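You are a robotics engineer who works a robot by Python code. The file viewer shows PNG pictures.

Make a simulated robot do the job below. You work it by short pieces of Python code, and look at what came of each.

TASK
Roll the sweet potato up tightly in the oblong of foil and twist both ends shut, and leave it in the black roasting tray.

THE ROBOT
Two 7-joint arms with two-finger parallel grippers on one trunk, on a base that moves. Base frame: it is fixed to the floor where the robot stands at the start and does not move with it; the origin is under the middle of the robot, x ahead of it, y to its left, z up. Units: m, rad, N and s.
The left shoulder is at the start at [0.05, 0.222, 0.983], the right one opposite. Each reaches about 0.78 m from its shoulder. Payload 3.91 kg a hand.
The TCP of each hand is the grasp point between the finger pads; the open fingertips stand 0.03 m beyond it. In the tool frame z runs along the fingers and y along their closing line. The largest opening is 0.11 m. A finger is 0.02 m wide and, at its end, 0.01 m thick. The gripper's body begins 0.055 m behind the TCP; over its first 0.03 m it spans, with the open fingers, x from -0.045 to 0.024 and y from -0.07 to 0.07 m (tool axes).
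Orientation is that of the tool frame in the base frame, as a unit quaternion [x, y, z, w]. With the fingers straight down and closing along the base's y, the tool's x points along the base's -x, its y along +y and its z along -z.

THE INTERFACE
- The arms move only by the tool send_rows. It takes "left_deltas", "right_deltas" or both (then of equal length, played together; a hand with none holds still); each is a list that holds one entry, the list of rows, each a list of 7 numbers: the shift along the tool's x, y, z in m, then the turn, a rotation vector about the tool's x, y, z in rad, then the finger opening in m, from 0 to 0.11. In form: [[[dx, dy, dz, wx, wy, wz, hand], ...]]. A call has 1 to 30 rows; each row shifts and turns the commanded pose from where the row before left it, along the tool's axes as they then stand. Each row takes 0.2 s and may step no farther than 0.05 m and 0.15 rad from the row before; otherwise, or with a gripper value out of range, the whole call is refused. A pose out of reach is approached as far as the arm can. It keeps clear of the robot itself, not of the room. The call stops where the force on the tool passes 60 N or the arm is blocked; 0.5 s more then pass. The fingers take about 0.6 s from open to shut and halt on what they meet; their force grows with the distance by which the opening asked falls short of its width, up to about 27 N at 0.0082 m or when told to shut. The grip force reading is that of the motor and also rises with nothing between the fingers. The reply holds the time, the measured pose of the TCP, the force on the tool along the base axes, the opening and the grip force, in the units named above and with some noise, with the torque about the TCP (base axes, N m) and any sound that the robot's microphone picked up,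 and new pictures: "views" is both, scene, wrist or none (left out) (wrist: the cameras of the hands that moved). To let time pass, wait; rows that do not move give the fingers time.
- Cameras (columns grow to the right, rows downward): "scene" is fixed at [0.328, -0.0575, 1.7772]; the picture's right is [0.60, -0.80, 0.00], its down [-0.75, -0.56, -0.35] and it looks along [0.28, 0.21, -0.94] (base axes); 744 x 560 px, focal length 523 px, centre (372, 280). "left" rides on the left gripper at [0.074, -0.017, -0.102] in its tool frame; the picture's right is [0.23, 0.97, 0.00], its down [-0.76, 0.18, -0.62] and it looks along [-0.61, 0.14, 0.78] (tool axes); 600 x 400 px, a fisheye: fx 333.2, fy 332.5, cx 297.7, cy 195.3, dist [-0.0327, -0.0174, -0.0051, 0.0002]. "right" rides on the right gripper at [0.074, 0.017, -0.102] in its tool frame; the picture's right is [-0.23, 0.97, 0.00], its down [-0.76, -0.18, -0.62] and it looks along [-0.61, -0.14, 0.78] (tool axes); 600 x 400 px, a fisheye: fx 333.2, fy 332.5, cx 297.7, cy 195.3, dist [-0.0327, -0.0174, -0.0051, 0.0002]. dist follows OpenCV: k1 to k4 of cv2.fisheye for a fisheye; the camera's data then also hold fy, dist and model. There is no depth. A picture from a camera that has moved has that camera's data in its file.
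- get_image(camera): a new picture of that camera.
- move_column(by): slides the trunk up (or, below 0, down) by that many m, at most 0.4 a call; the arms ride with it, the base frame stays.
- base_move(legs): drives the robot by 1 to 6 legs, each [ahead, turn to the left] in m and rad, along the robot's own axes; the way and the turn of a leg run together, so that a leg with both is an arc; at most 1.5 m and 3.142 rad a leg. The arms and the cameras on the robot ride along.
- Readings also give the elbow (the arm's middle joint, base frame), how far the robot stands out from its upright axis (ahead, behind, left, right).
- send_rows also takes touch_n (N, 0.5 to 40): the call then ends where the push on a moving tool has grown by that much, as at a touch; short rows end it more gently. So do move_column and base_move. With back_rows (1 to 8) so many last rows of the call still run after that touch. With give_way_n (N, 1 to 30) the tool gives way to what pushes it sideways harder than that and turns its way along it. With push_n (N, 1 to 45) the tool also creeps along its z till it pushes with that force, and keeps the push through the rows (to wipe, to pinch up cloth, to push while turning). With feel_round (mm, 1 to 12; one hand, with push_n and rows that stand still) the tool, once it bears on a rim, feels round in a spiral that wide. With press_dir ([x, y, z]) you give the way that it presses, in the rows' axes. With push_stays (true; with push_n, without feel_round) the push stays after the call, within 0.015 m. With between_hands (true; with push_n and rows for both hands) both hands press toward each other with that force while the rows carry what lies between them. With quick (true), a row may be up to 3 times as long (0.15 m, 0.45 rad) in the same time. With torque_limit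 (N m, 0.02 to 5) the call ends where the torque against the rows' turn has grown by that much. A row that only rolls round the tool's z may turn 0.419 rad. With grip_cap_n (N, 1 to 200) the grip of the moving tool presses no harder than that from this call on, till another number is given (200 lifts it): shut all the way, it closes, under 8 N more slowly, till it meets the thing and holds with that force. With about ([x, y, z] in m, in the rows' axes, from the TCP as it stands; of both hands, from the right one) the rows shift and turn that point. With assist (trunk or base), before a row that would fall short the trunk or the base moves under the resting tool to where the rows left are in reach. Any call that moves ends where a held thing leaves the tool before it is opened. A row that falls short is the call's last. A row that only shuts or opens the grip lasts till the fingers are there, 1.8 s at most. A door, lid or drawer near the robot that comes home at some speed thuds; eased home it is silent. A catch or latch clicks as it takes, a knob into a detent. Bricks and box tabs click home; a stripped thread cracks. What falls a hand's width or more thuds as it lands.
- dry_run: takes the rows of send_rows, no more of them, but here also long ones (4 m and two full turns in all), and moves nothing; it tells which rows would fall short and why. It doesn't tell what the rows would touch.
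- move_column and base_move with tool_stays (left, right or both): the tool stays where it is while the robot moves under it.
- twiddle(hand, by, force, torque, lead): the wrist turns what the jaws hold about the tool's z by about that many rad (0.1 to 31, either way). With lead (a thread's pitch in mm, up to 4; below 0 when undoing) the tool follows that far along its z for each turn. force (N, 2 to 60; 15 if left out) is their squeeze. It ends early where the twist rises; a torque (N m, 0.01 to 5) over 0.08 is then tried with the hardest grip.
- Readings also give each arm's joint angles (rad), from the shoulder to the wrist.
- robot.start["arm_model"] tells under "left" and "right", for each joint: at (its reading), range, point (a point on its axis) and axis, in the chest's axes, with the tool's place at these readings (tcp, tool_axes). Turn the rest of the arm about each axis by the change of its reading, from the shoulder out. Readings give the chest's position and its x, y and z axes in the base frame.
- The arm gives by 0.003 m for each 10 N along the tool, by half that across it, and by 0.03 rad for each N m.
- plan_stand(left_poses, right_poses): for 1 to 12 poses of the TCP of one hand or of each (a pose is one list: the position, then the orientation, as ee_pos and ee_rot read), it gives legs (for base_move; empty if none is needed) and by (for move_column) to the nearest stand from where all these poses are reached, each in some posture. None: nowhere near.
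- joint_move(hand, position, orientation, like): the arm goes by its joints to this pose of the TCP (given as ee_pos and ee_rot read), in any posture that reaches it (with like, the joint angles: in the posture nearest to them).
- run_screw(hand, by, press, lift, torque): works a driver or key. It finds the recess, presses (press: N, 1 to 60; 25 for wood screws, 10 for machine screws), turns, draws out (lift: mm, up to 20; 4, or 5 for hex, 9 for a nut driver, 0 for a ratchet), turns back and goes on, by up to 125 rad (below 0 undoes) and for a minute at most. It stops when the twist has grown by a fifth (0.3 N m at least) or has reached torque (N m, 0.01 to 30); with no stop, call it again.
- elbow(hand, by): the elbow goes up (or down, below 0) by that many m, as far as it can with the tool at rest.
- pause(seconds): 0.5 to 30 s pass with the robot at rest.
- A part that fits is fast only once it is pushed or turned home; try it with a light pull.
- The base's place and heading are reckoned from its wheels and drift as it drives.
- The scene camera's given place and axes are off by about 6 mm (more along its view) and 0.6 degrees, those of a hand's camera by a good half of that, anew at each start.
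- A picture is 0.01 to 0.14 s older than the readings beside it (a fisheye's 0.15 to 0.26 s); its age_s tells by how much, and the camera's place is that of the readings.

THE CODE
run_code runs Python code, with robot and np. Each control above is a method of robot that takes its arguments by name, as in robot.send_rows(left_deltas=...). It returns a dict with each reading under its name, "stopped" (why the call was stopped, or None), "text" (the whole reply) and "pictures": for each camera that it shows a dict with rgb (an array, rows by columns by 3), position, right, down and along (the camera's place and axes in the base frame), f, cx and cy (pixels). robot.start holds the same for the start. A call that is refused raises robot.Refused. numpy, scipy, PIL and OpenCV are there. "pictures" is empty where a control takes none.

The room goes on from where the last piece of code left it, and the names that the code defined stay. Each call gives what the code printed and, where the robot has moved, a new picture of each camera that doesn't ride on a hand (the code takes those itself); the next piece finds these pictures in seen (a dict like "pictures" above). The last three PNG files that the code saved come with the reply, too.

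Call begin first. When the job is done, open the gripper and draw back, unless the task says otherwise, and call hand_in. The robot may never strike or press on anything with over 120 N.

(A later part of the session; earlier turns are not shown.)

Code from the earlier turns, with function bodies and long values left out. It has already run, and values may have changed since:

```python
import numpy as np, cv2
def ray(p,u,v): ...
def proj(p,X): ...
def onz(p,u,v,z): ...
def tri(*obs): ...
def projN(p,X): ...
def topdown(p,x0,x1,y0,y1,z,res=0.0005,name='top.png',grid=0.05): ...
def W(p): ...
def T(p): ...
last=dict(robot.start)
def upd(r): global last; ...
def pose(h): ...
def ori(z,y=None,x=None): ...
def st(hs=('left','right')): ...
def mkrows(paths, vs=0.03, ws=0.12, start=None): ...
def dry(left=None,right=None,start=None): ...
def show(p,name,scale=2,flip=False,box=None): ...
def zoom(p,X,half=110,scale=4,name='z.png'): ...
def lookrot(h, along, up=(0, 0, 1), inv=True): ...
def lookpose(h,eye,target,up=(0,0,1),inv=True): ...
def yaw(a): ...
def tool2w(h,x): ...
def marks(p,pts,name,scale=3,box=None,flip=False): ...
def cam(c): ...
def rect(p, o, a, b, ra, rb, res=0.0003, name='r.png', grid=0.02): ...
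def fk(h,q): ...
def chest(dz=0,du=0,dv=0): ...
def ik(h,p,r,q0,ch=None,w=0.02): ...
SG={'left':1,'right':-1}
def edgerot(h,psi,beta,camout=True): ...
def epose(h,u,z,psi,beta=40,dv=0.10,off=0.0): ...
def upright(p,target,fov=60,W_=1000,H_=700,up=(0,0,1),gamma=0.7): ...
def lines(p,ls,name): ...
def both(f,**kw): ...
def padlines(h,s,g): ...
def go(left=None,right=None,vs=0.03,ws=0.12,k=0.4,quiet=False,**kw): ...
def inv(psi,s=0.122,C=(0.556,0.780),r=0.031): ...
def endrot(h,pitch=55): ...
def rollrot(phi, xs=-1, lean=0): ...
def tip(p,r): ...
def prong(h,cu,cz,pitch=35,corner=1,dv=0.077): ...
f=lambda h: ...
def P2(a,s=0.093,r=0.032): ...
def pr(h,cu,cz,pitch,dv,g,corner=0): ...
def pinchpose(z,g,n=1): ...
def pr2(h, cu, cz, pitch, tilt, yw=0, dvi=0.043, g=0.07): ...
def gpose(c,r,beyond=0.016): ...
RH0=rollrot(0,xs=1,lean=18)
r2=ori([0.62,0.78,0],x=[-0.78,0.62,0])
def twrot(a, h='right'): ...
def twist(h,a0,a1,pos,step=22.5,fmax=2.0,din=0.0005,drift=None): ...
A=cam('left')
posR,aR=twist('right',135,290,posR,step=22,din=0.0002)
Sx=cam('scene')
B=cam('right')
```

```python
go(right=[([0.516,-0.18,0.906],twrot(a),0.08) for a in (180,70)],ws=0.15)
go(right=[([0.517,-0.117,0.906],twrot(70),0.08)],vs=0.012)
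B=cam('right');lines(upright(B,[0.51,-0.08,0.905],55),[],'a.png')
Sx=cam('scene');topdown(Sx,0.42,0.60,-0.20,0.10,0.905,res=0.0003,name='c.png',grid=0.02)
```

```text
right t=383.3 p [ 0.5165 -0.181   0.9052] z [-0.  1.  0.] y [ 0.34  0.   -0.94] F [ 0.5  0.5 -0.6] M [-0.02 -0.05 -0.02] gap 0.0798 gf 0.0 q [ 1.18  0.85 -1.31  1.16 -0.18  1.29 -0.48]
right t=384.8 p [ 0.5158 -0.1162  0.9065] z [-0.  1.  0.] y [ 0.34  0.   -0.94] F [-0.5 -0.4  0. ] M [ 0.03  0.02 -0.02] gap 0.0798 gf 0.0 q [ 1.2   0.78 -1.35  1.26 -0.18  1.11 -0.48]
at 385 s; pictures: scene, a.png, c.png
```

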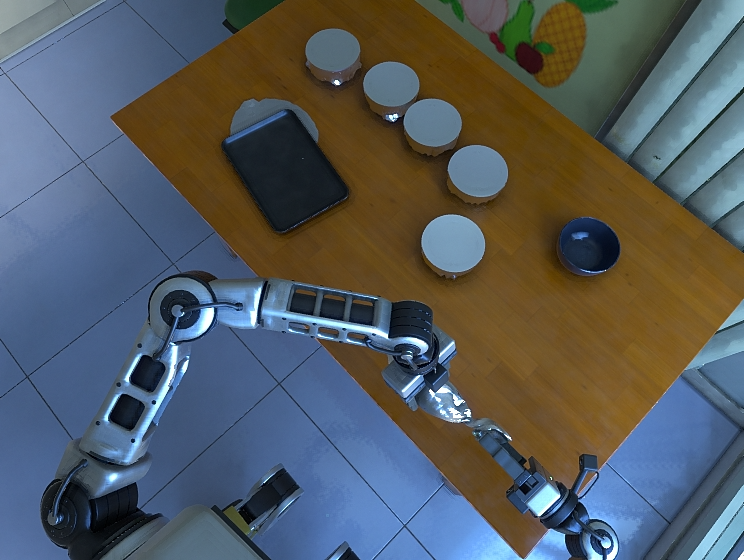

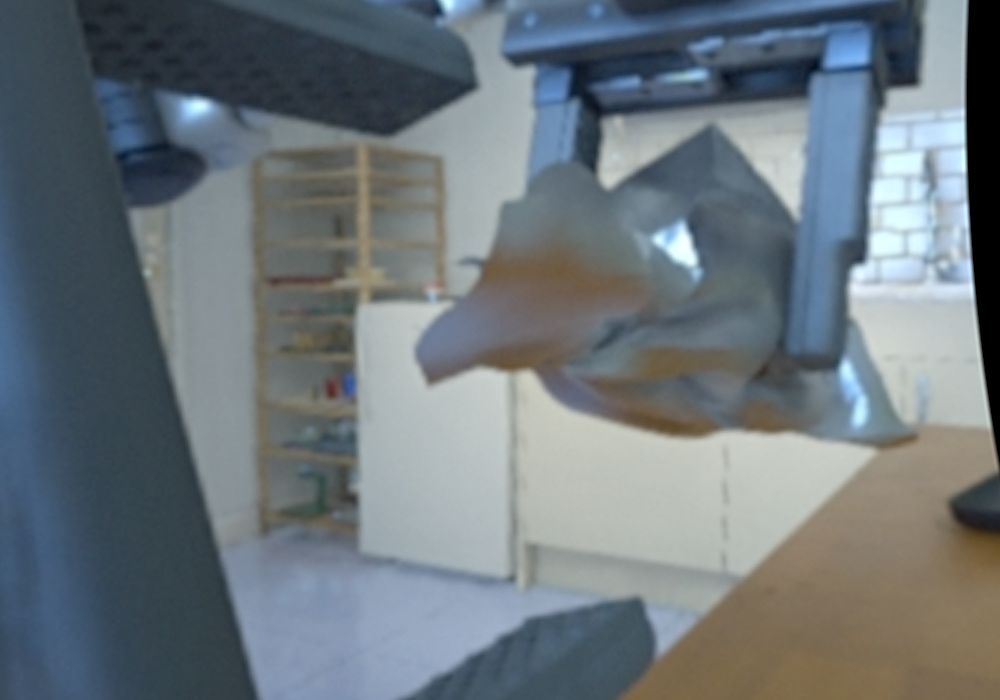

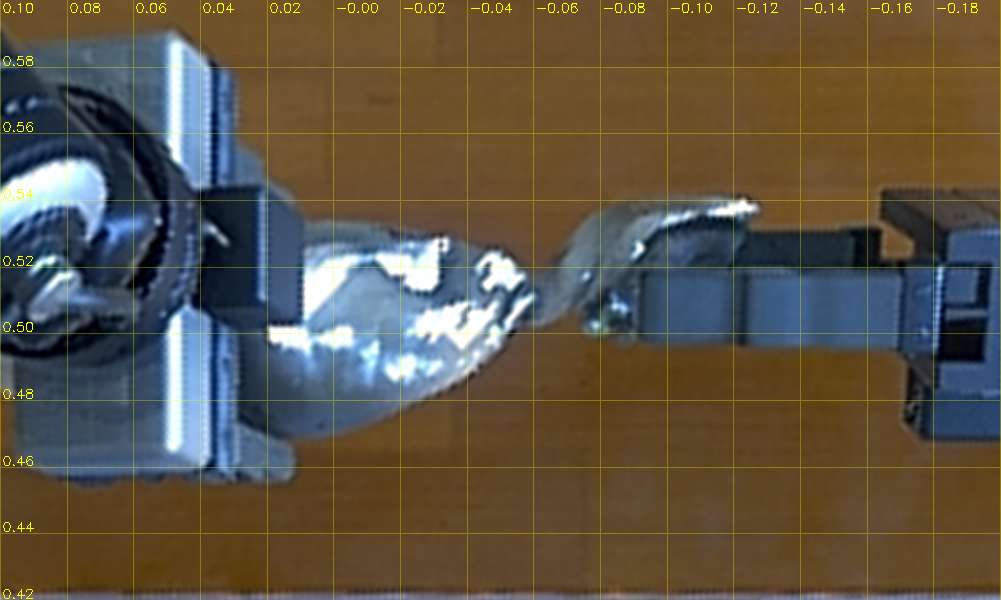

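```python
go(right=[([0.521,-0.116,0.909],twrot(70),0.05,2),(None,None,0.015,5),(None,None,0.0,3),(None,None,0.0,3)],vs=0.012,grip_cap_n=25)
posR,aR=twist('right',70,180,[0.521,-0.116,0.909],step=22,din=0.0004,drift=[-0.011,0,-0.006])
Sx=cam('scene');topdown(Sx,0.42,0.60,-0.20,0.10,0.905,res=0.0003,name='a.png',grid=0.02)
posR,aR=twist('right',180,288,posR,step=22,din=0.0005,drift=[-0.001,0,0])
B=cam('right');lines(upright(B,[0.505,-0.06,0.90],50),[],'b.png')
Sx=cam('scene');topdown(Sx,0.42,0.60,-0.20,0.10,0.905,res=0.0003,name='c.png',grid=0.02)
```

```text
right t=388.1 p [ 0.5205 -0.115   0.9089] z [-0.  1.  0.] y [ 0.35  0.   -0.94] F [-0.5  0.5  0.1] M [-0.01 -0.    0.01] gap 0.0021 gf 26.9 q [ 1.21  0.76 -1.35  1.24 -0.18  1.12 -0.48]
a 92 v -0.1156 pull 0.8 F [0.5 0.8 0.7] M [-0.031  0.005  0.01 ] gap 0.0021 j7 -0.13
a 114 v -0.1152 pull 0.2 F [-1.   0.2  0.1] M [ 0.02   0.003 -0.02 ] gap 0.0021 j7 0.20
a 136 v -0.1148 pull -0.4 F [-0.5 -0.4 -0.4] M [-0.008 -0.012 -0.03 ] gap 0.0021 j7 0.54
a 158 v -0.1144 pull 0.9 F [ 0.1  0.9 -0.2] M [-0.015  0.028  0.   ] gap 0.0021 j7 0.89
a 180 v -0.1140 pull -0.6 F [-0.4 -0.6  0.8] M [-0.005 -0.092  0.04 ] gap 0.0021 j7 1.22
a 202 v -0.1135 pull 0.4 F [-0.1  0.4  0.2] M [ 0.02  -0.057 -0.01 ] gap 0.0021 j7 1.56
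a 223 v -0.1130 pull 1.0 F [-0.7  1.   0.3] M [ 0.005 -0.03   0.   ] gap 0.0021 j7 1.90
a 245 v -0.1125 pull 0.3 F [0.1 0.3 0.5] M [ 0.025 -0.026  0.04 ] gap 0.0021 j7 2.23
a 266 v -0.1120 pull 0.2 F [ 0.3  0.2 -0.3] M [ 0.017 -0.038 -0.01 ] gap 0.0021 j7 2.57
a 288 v -0.1115 pull 1.4 F [0.6 1.4 0.4] M [-0.007 -0.021 -0.02 ] gap 0.0021 j7 2.92
at 405 s; pictures: scene, a.png, b.png, c.png
```

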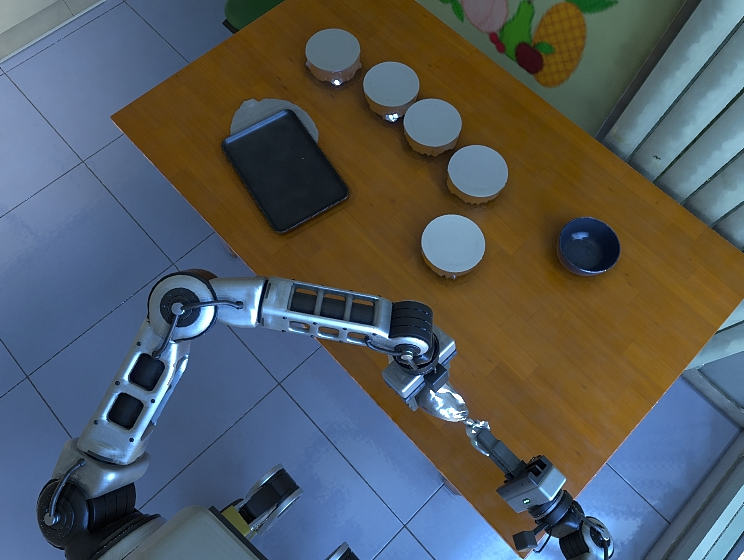

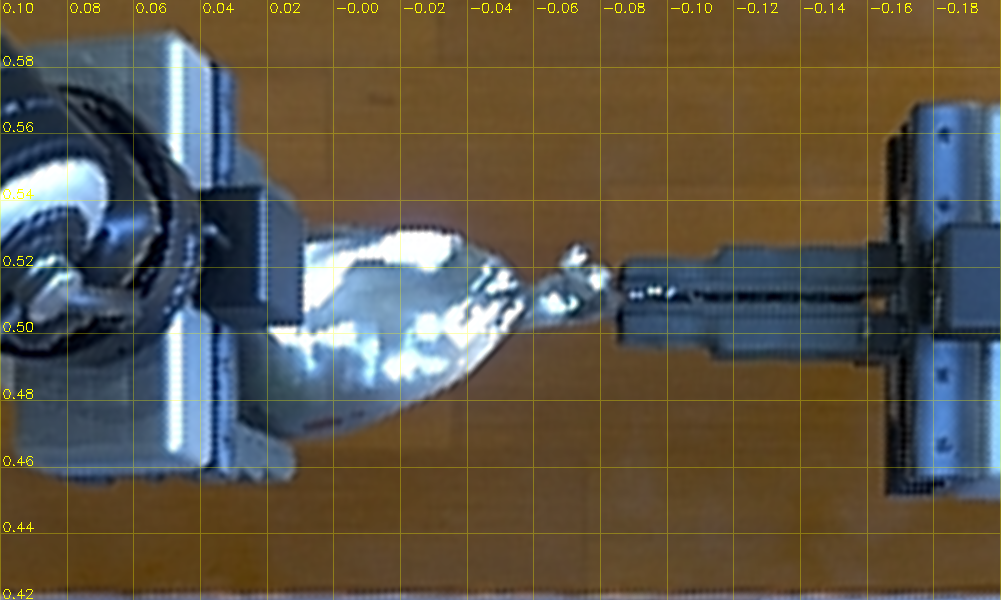

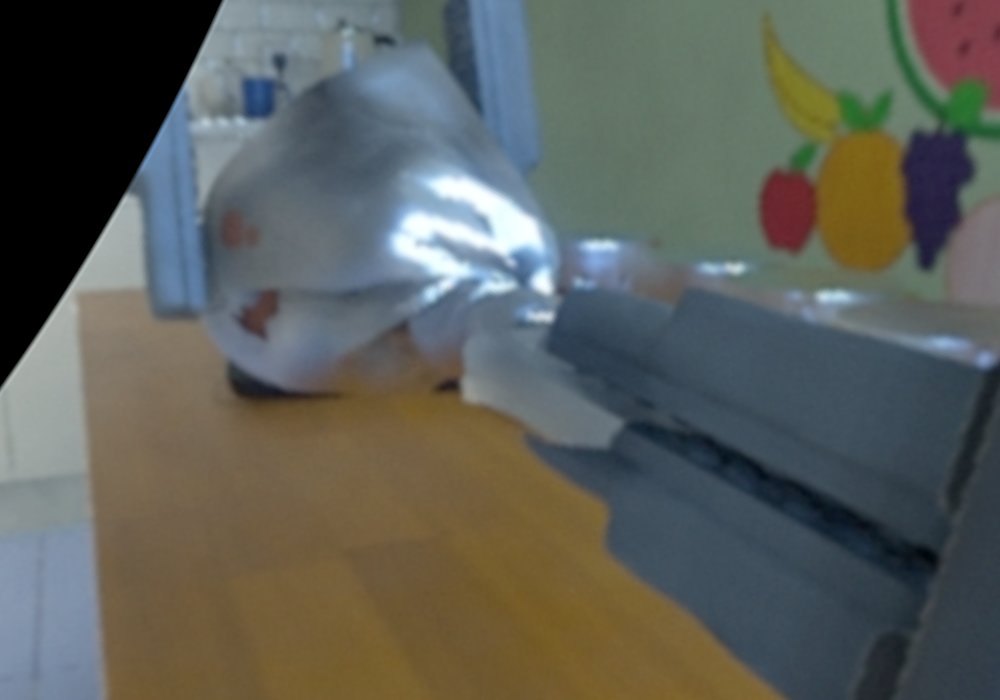

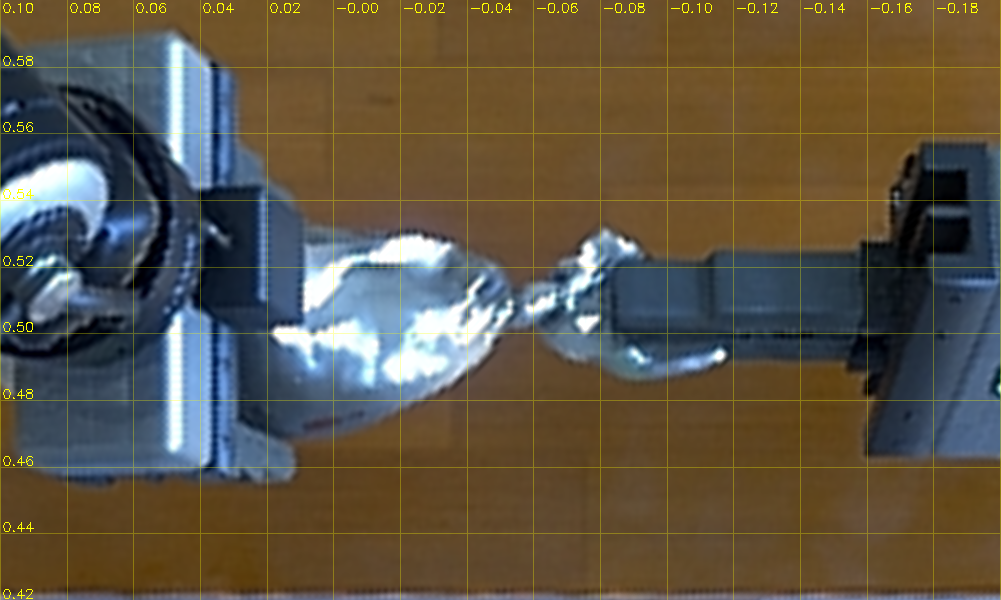

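```python
go(right=[(None,None,0.02,4),(None,None,0.08,3),(None,None,0.08,3)],k=0)
go(right=[([0.508,-0.17,0.902],twrot(288),0.11),([0.508,-0.17,0.902],twrot(270),0.11)],vs=0.015)
B=cam('right');lines(upright(B,[0.505,-0.08,0.90],40),[],'a.png')
Sx=cam('scene');topdown(Sx,0.44,0.58,-0.16,0.06,0.905,res=0.0002,name='b.png',grid=0.02)
go(right=[([0.43,-0.20,0.90],twrot(270),0.11),([0.425,-0.12,0.90],r2,0.11)],vs=0.02)
B=cam('right');lines(upright(B,[0.505,-0.06,0.905],36),[],'c.png')
```

```text
right t=408.1 p [ 0.5108 -0.1104  0.9029] z [ 0.  1. -0.] y [0.3  0.   0.95] F [ 0.4 -0.1  0.3] M [ 0.03 -0.   -0.01] gap 0.0797 gf 0.1 q [ 1.62  0.72 -2.12  1.28  0.44  1.13  2.92]
right t=409.9 p [ 0.508  -0.1714  0.902 ] z [-0.  1. -0.] y [-0.  0.  1.] F [-0.7  0.3 -0.5] M [ 0.02 -0.04 -0.01] gap 0.1097 gf 0.2 q [ 1.58  0.82 -2.06  1.21  0.34  1.27  2.67]
right t=412.7 p [ 0.4243 -0.1215  0.8985] z [ 0.62  0.78 -0.  ] y [-0.  0.  1.] F [-0.2 -0.2  0.2] M [-0.    0.01 -0.02] gap 0.1097 gf 0.0 q [ 0.98  1.23 -1.42  2.2   1.64  0.23  1.11]
at 413 s; pictures: scene, a.png, b.png, c.png
```

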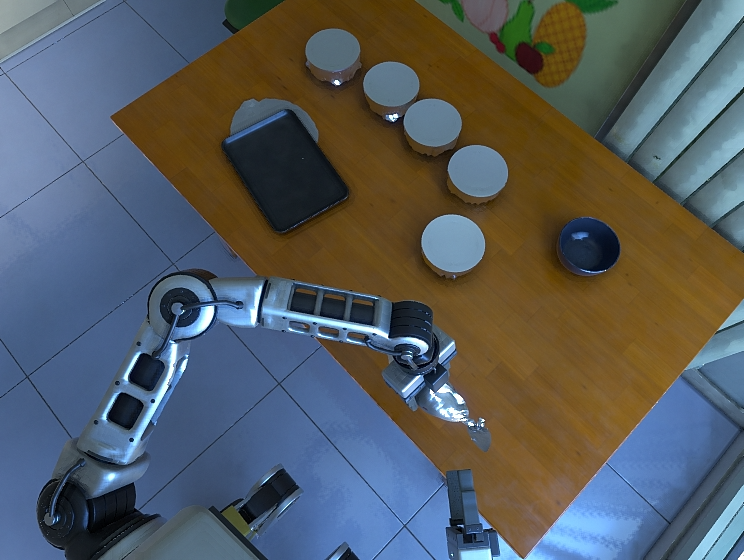

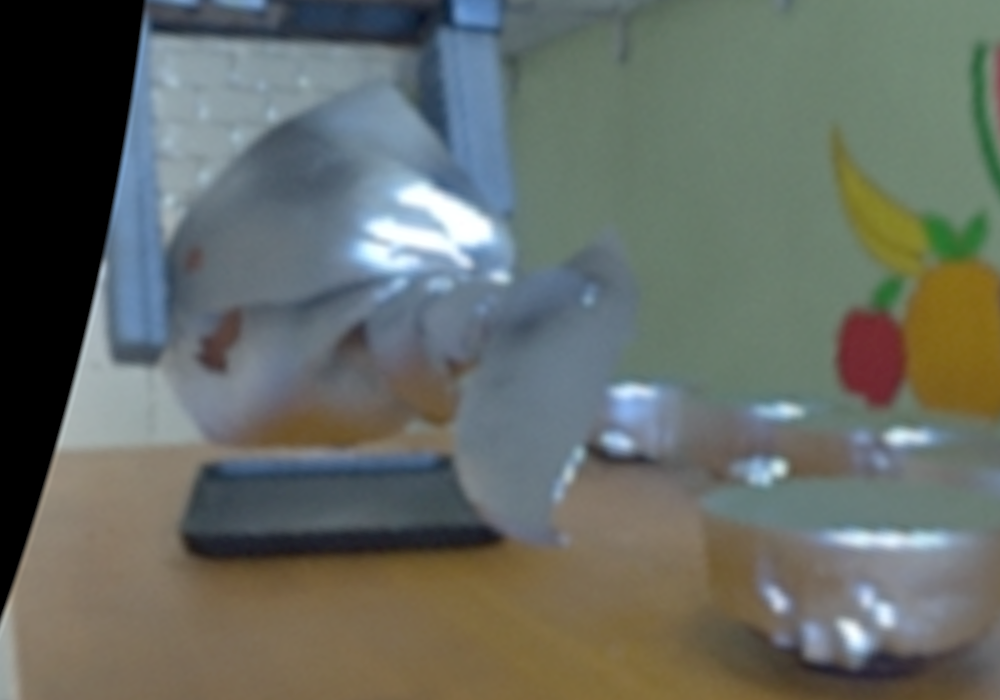

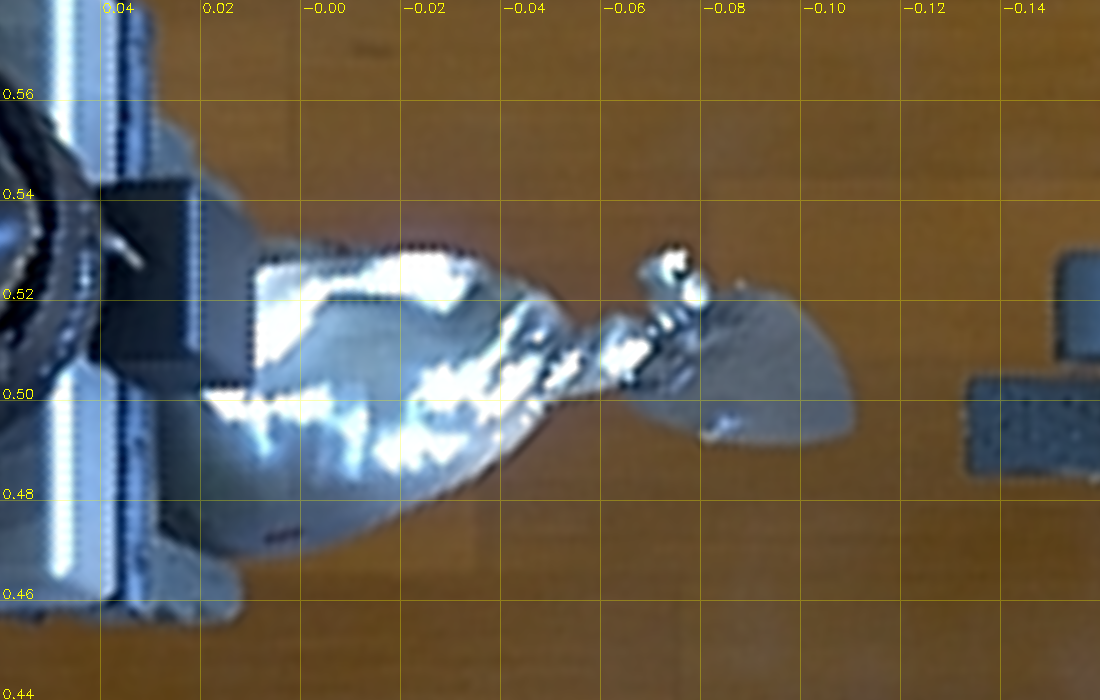

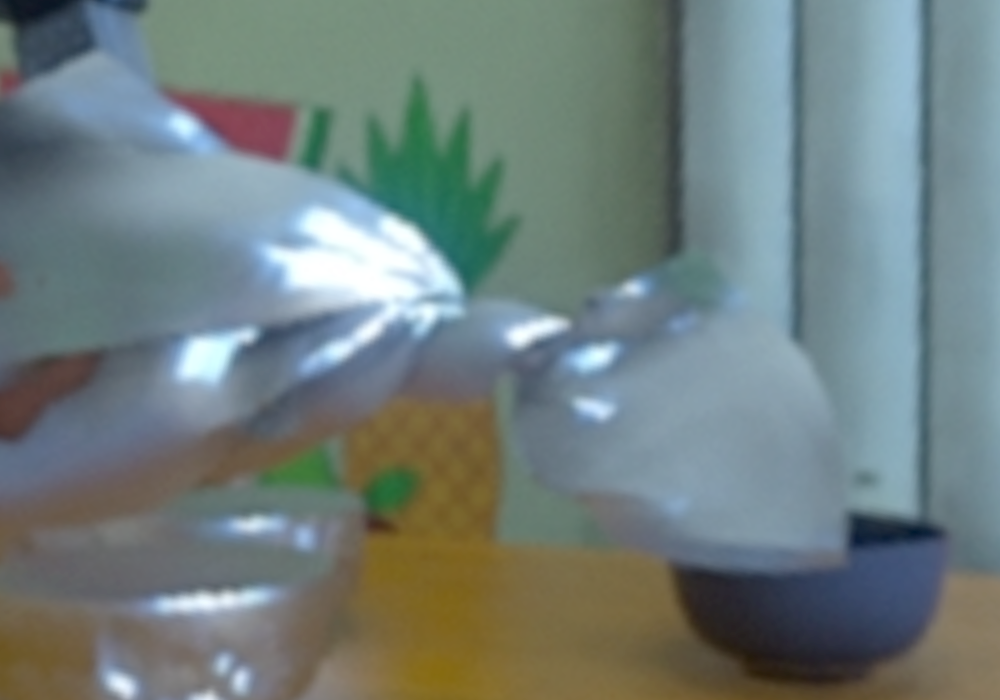

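```python
go(right=[([0.42,-0.24,0.93],r2,0.11),([0.48,-0.27,0.93],endrot('right',55),0.11)],vs=0.02)
go(left=[(*gpose([0.52,-0.01,0.80],RH0),0.05)],vs=0.015)
go(left=[(*gpose([0.52,-0.01,0.776],RH0),0.05)],vs=0.002,touch_n=2.5)
go(left=[(None,None,0.105,4),(*gpose([0.52,0.015,0.87],RH0),0.105),([0.50,0.24,0.90],endrot('left',60),0.11)],vs=0.015)
Sx=cam('scene');topdown(Sx,0.42,0.62,-0.22,0.20,0.775,res=0.00035,name='c.png',grid=0.02)
A=cam('left');lines(upright(A,[0.52,0.06,0.77],45),[],'a.png')
```

```text
right t=418.1 p [ 0.4813 -0.2693  0.9303] z [-0.    0.58 -0.82] y [-1. -0.  0.] F [-0.8 -0.4 -0.1] M [ 0.   -0.02 -0.01] gap 0.1097 gf 0.0 q [ 1.68  1.03 -1.53  1.41 -0.97  1.47  1.96]
left t=420.6 p [ 0.5203 -0.005   0.8149] z [ 0.   -0.31 -0.95] y [1. 0. 0.] F [ 0.4 -0.1 -2.5] M [ 0.04  0.01 -0.04] gap 0.0652 gf 12.8 q [ 1.76  0.19 -2.01  1.19 -1.01  1.03  2.39]
["stopped in row 12 (left hand): the force on the tool changed by as much as was asked; the commanded pose now lies on the row's line, as far along as the tool got"]
STOPPED
left t=423.7 p [ 0.5195 -0.0061  0.7947] z [-0.   -0.31 -0.95] y [ 1. -0.  0.] F [-0.6 -1.5 -0.7] M [ 0.05 -0.   -0.01] gap 0.0652 gf 12.9 q [ 1.72  0.18 -2.02  1.16 -1.03  1.01  2.37]
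left t=430.1 p [0.4993 0.2391 0.8989] z [-0.   -0.5  -0.87] y [ 1.    0.01 -0.  ] F [0.  0.3 0.6] M [-0.01 -0.    0.01] gap 0.109 gf 0.1 q [ 1.86  0.91 -1.9   1.4  -0.89  1.29  1.95]
at 430 s; pictures: scene, c.png, a.png
```

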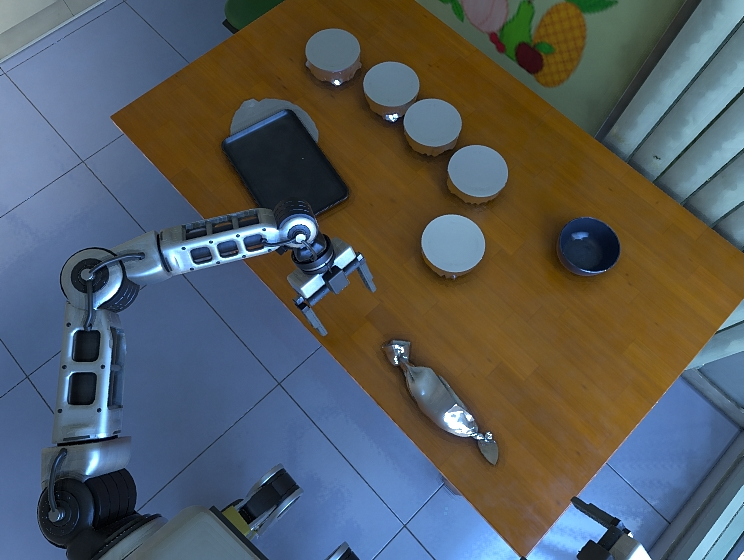

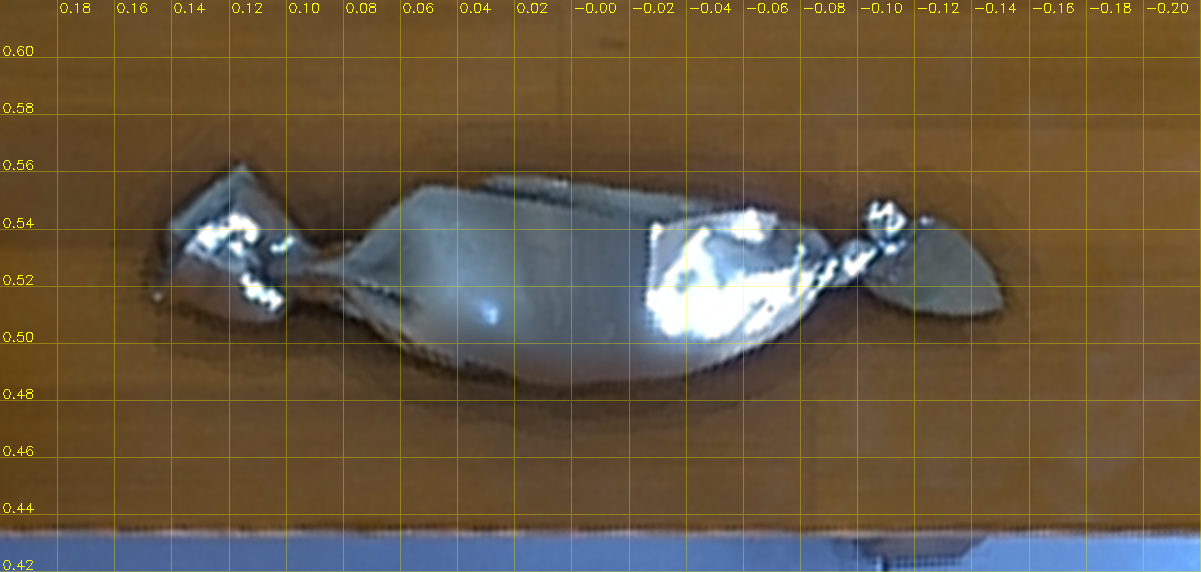

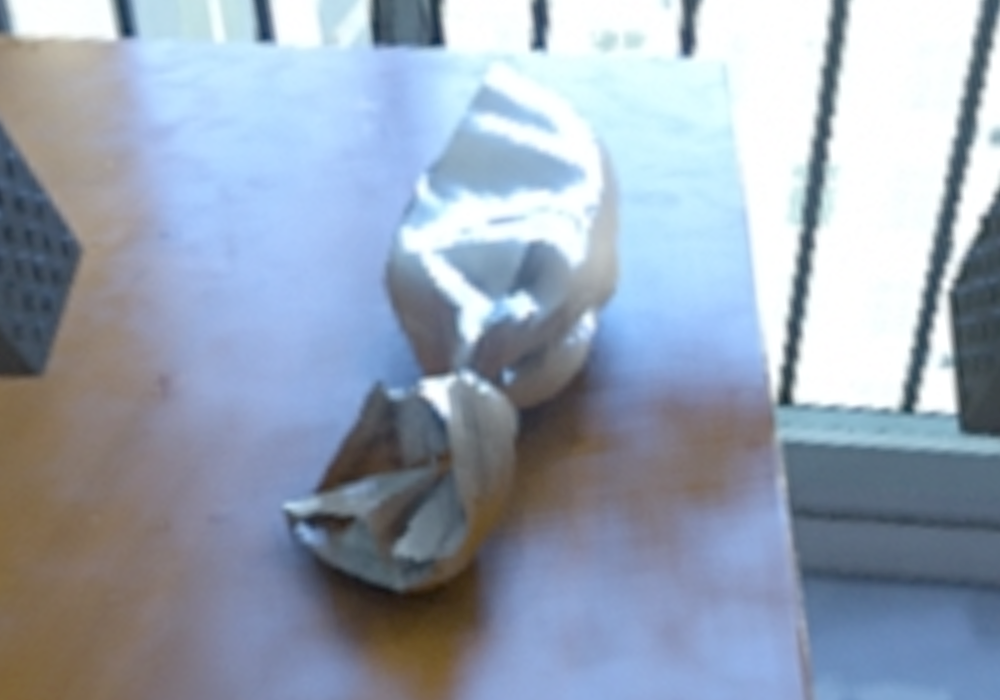

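```python
RHr=rollrot(0,xs=-1,lean=-18)
c0=np.array([0.521,-0.011,0.780])
go(right=[([0.51,-0.16,0.92],endrot('right',65),0.11),(*gpose(c0+[0,-0.025,0.085],RHr),0.11)],vs=0.02)
go(right=[(*gpose(c0,RHr),0.11)],vs=0.01)
go(right=[(None,None,0.08,2),(None,None,0.05,4)],grip_cap_n=14)
go(right=[(*gpose(c0+[0,0,0.03],RHr),0.05),(*gpose([0.50,-0.04,0.91],RHr),0.05)],vs=0.012)
l2=ori([0.62,-0.78,0],x=[-0.78,-0.62,0])
go(left=[([0.42,0.21,0.91],l2,0.11),([0.41,0.10,0.90],l2,0.11)],vs=0.02)
A=cam('left')
rect(A,[0.505,0,0],[0,-1,0],[0,0,1],(-0.17,0.10),(0.84,0.98),res=0.00025,name='b.png')
Sx=cam('scene');topdown(Sx,0.42,0.60,-0.10,0.20,0.905,res=0.0003,name='c.png',grid=0.02)
```

```text
right t=433.2 p [ 0.5219 -0.0401  0.8771] z [-0.    0.31 -0.95] y [-1. -0.  0.] F [ 0.1 -0.7  0.2] M [-0.01 -0.01  0.05] gap 0.1097 gf 0.0 q [ 1.69  0.36 -1.66  1.25 -1.25  1.32  2.42]
right t=435.5 p [ 0.5233 -0.0146  0.7943] z [-0.    0.31 -0.95] y [-1. -0.  0.] F [-0.3  0.4 -0.5] M [ 0.   -0.01  0.  ] gap 0.1097 gf 0.1 q [ 1.55  0.28 -1.71  1.2  -1.33  1.18  2.42]
right t=438.0 p [ 0.5233 -0.0143  0.7941] z [-0.01  0.31 -0.95] y [-1.   -0.    0.01] F [-0.3 -0.4  0.2] M [-0.04 -0.03  0.  ] gap 0.065 gf 12.9 q [ 1.55  0.28 -1.71  1.19 -1.32  1.18  2.42]
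right t=440.8 p [ 0.4998 -0.0445  0.9253] z [-0.    0.31 -0.95] y [-1.    0.01  0.  ] F [ 0.1  0.1 -1.8] M [-0.06 -0.03 -0.01] gap 0.065 gf 12.4 q [ 1.77  0.42 -1.63  1.36 -1.21  1.38  2.51]
left t=446.3 p [0.4088 0.1008 0.9009] z [ 0.62 -0.78  0.  ] y [-0. -0. -1.] F [-0.9 -1.1 -0.3] M [-0.01 -0.    0.  ] gap 0.109 gf 0.1 q [ 1.05  1.2  -1.54  2.26  1.92  0.31  0.81]
at 448 s; pictures: scene, b.png, c.png
```

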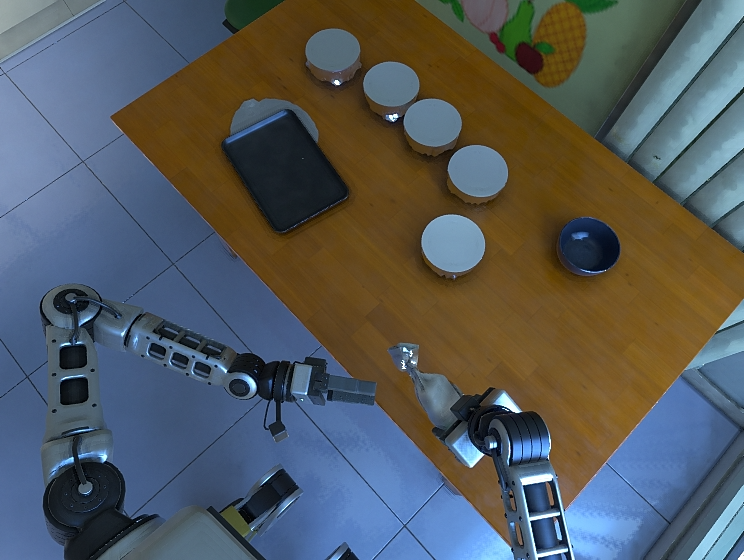

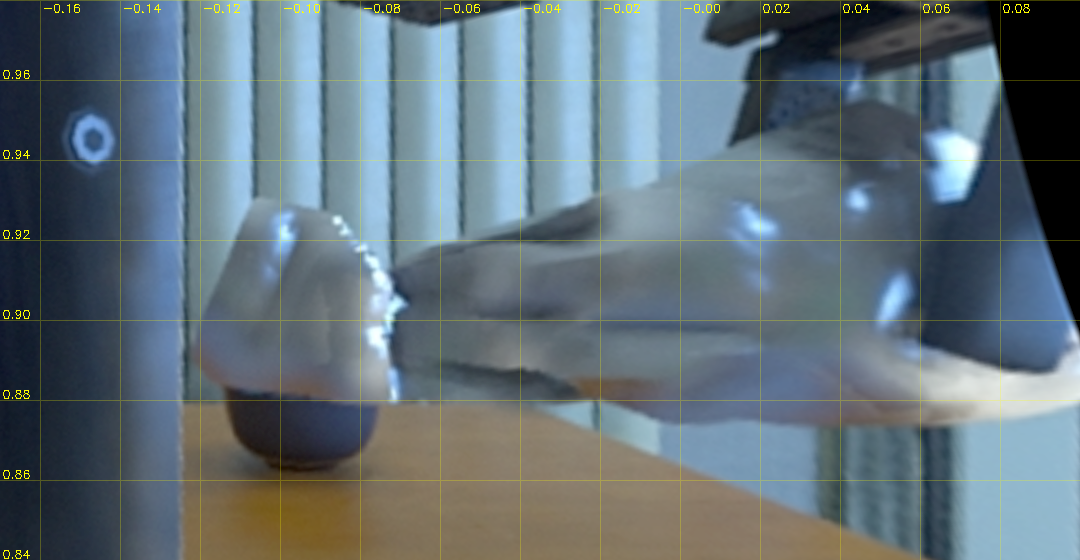

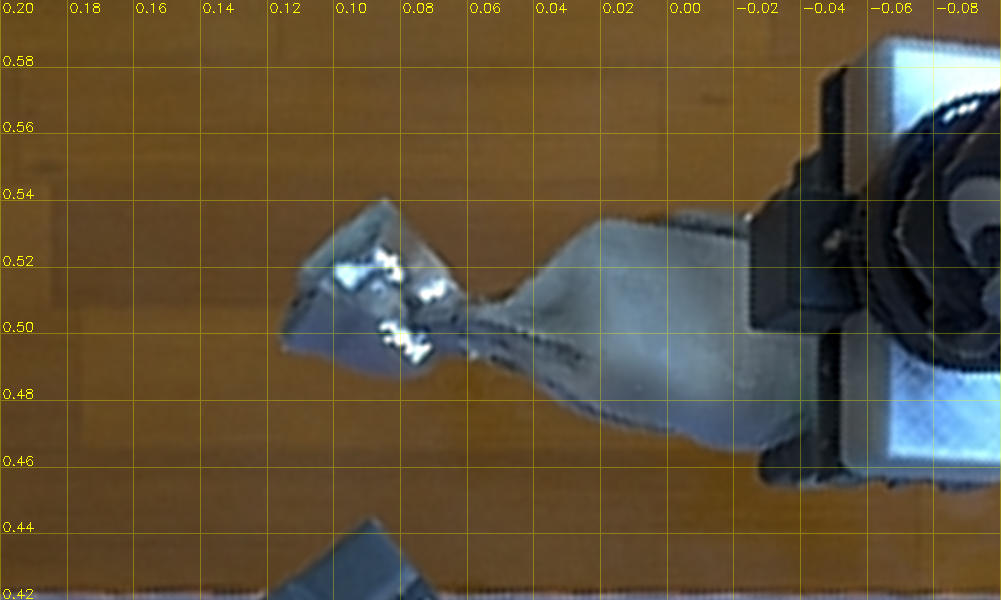

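```python
go(left=[([0.41,0.20,0.90],l2,0.11),([0.51,0.19,0.902],twrot(270,'left'),0.09)],vs=0.02)
go(left=[([0.511,0.111,0.902],twrot(270,'left'),0.09),(None,None,0.06,1),(None,None,0.018,6),(None,None,0.08,2),([0.511,0.18,0.902],None,0.10)],vs=0.012,grip_cap_n=25)
A=cam('left');lines(upright(A,[0.505,0.08,0.90],40),[],'a.png')
go(left=[([0.511,0.18,0.902],twrot(a,'left'),0.10) for a in (180,90,0)],ws=0.15)
go(left=[([0.512,0.111,0.901],twrot(0,'left'),0.10)],vs=0.012)
A=cam('left');topdown(A,0.44,0.59,-0.04,0.16,0.902,res=0.0002,name='b.png',grid=0.02)
Sx=cam('scene');topdown(Sx,0.42,0.60,-0.10,0.20,0.905,res=0.0003,name='c.png',grid=0.02)
```

```text
left t=453.8 p [0.511  0.1897 0.9009] z [-0. -1.  0.] y [-0. -0. -1.] F [-0.3  0.1  0.1] M [-0.01 -0.01 -0.05] gap 0.0901 gf 0.0 q [ 1.4   0.88 -1.73  1.16  0.1   1.3   2.82]
left t=464.9 p [0.5132 0.1816 0.9016] z [ 0. -1. -0.] y [-0.  0. -1.] F [0.8 0.2 0.2] M [ 0.   -0.02  0.  ] gap 0.0998 gf 0.0 q [ 1.4   0.87 -1.73  1.18  0.11  1.27  2.82]
left t=472.5 p [0.5113 0.1803 0.9025] z [ 0. -1.  0.] y [-1. -0. -0.] F [ 0.6  0.1 -0.6] M [ 0.02 -0.03  0.02] gap 0.0998 gf 0.1 q [ 0.89  0.76 -0.79  1.19 -0.55  1.34 -1.52]
left t=474.2 p [0.5122 0.1111 0.9012] z [ 0. -1.  0.] y [-1. -0. -0.] F [-0.3 -0.1 -0.6] M [-0.02  0.01 -0.02] gap 0.0998 gf 0.0 q [ 0.89  0.67 -0.83  1.28 -0.61  1.18 -1.47]
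at 474 s; pictures: scene, a.png, b.png, c.png
```

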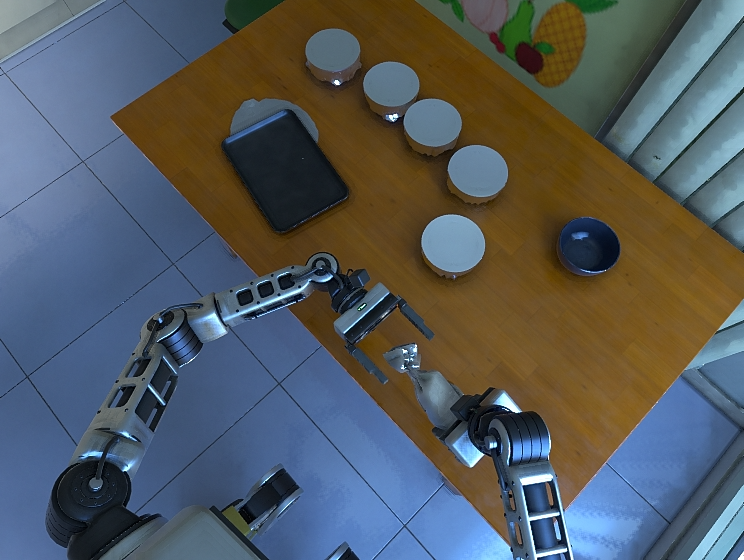

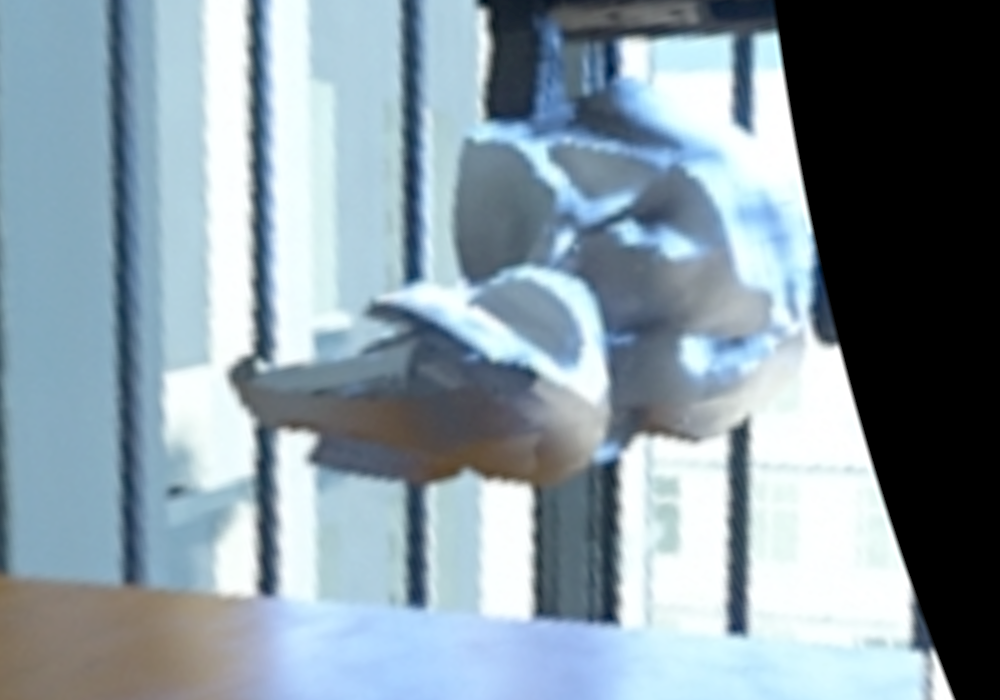

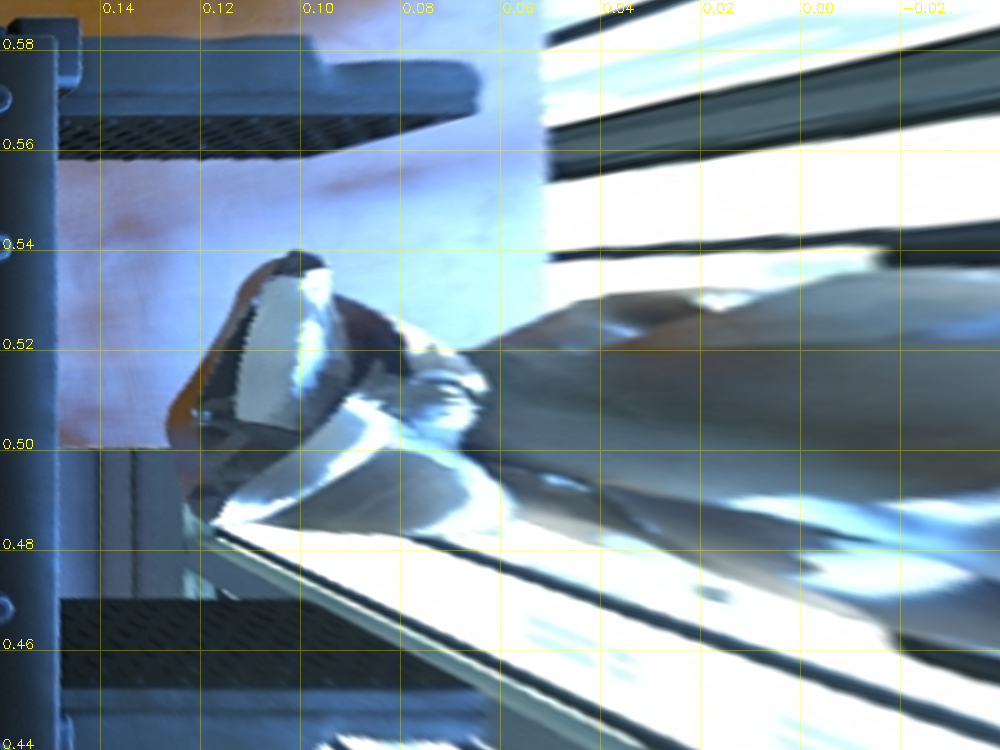

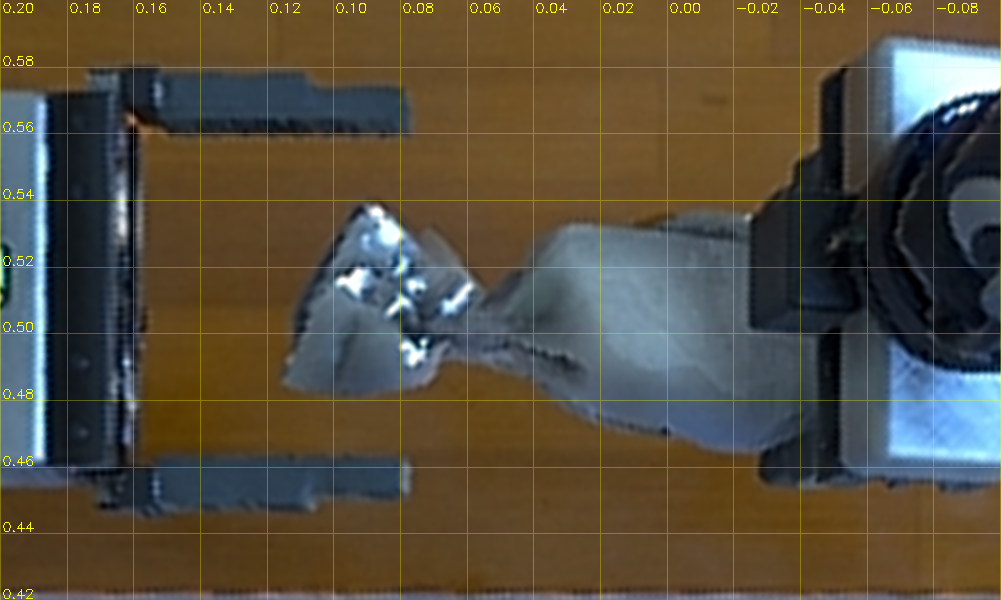

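```python
st()
import inspect
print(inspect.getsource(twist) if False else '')
p=cam('left'); show(p,'l.png')
p2=cam('scene'); show(p2,'s.png')
p3=cam('right'); show(p3,'r.png')
```

```text
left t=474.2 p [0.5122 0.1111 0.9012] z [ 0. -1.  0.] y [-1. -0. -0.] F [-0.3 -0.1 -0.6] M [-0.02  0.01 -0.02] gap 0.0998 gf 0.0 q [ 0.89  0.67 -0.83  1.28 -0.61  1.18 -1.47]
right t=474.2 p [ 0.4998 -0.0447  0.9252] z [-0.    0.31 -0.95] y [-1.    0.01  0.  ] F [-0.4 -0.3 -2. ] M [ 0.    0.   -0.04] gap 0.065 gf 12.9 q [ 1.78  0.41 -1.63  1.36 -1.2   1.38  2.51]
at 474 s; pictures: l.png, s.png, r.png
```

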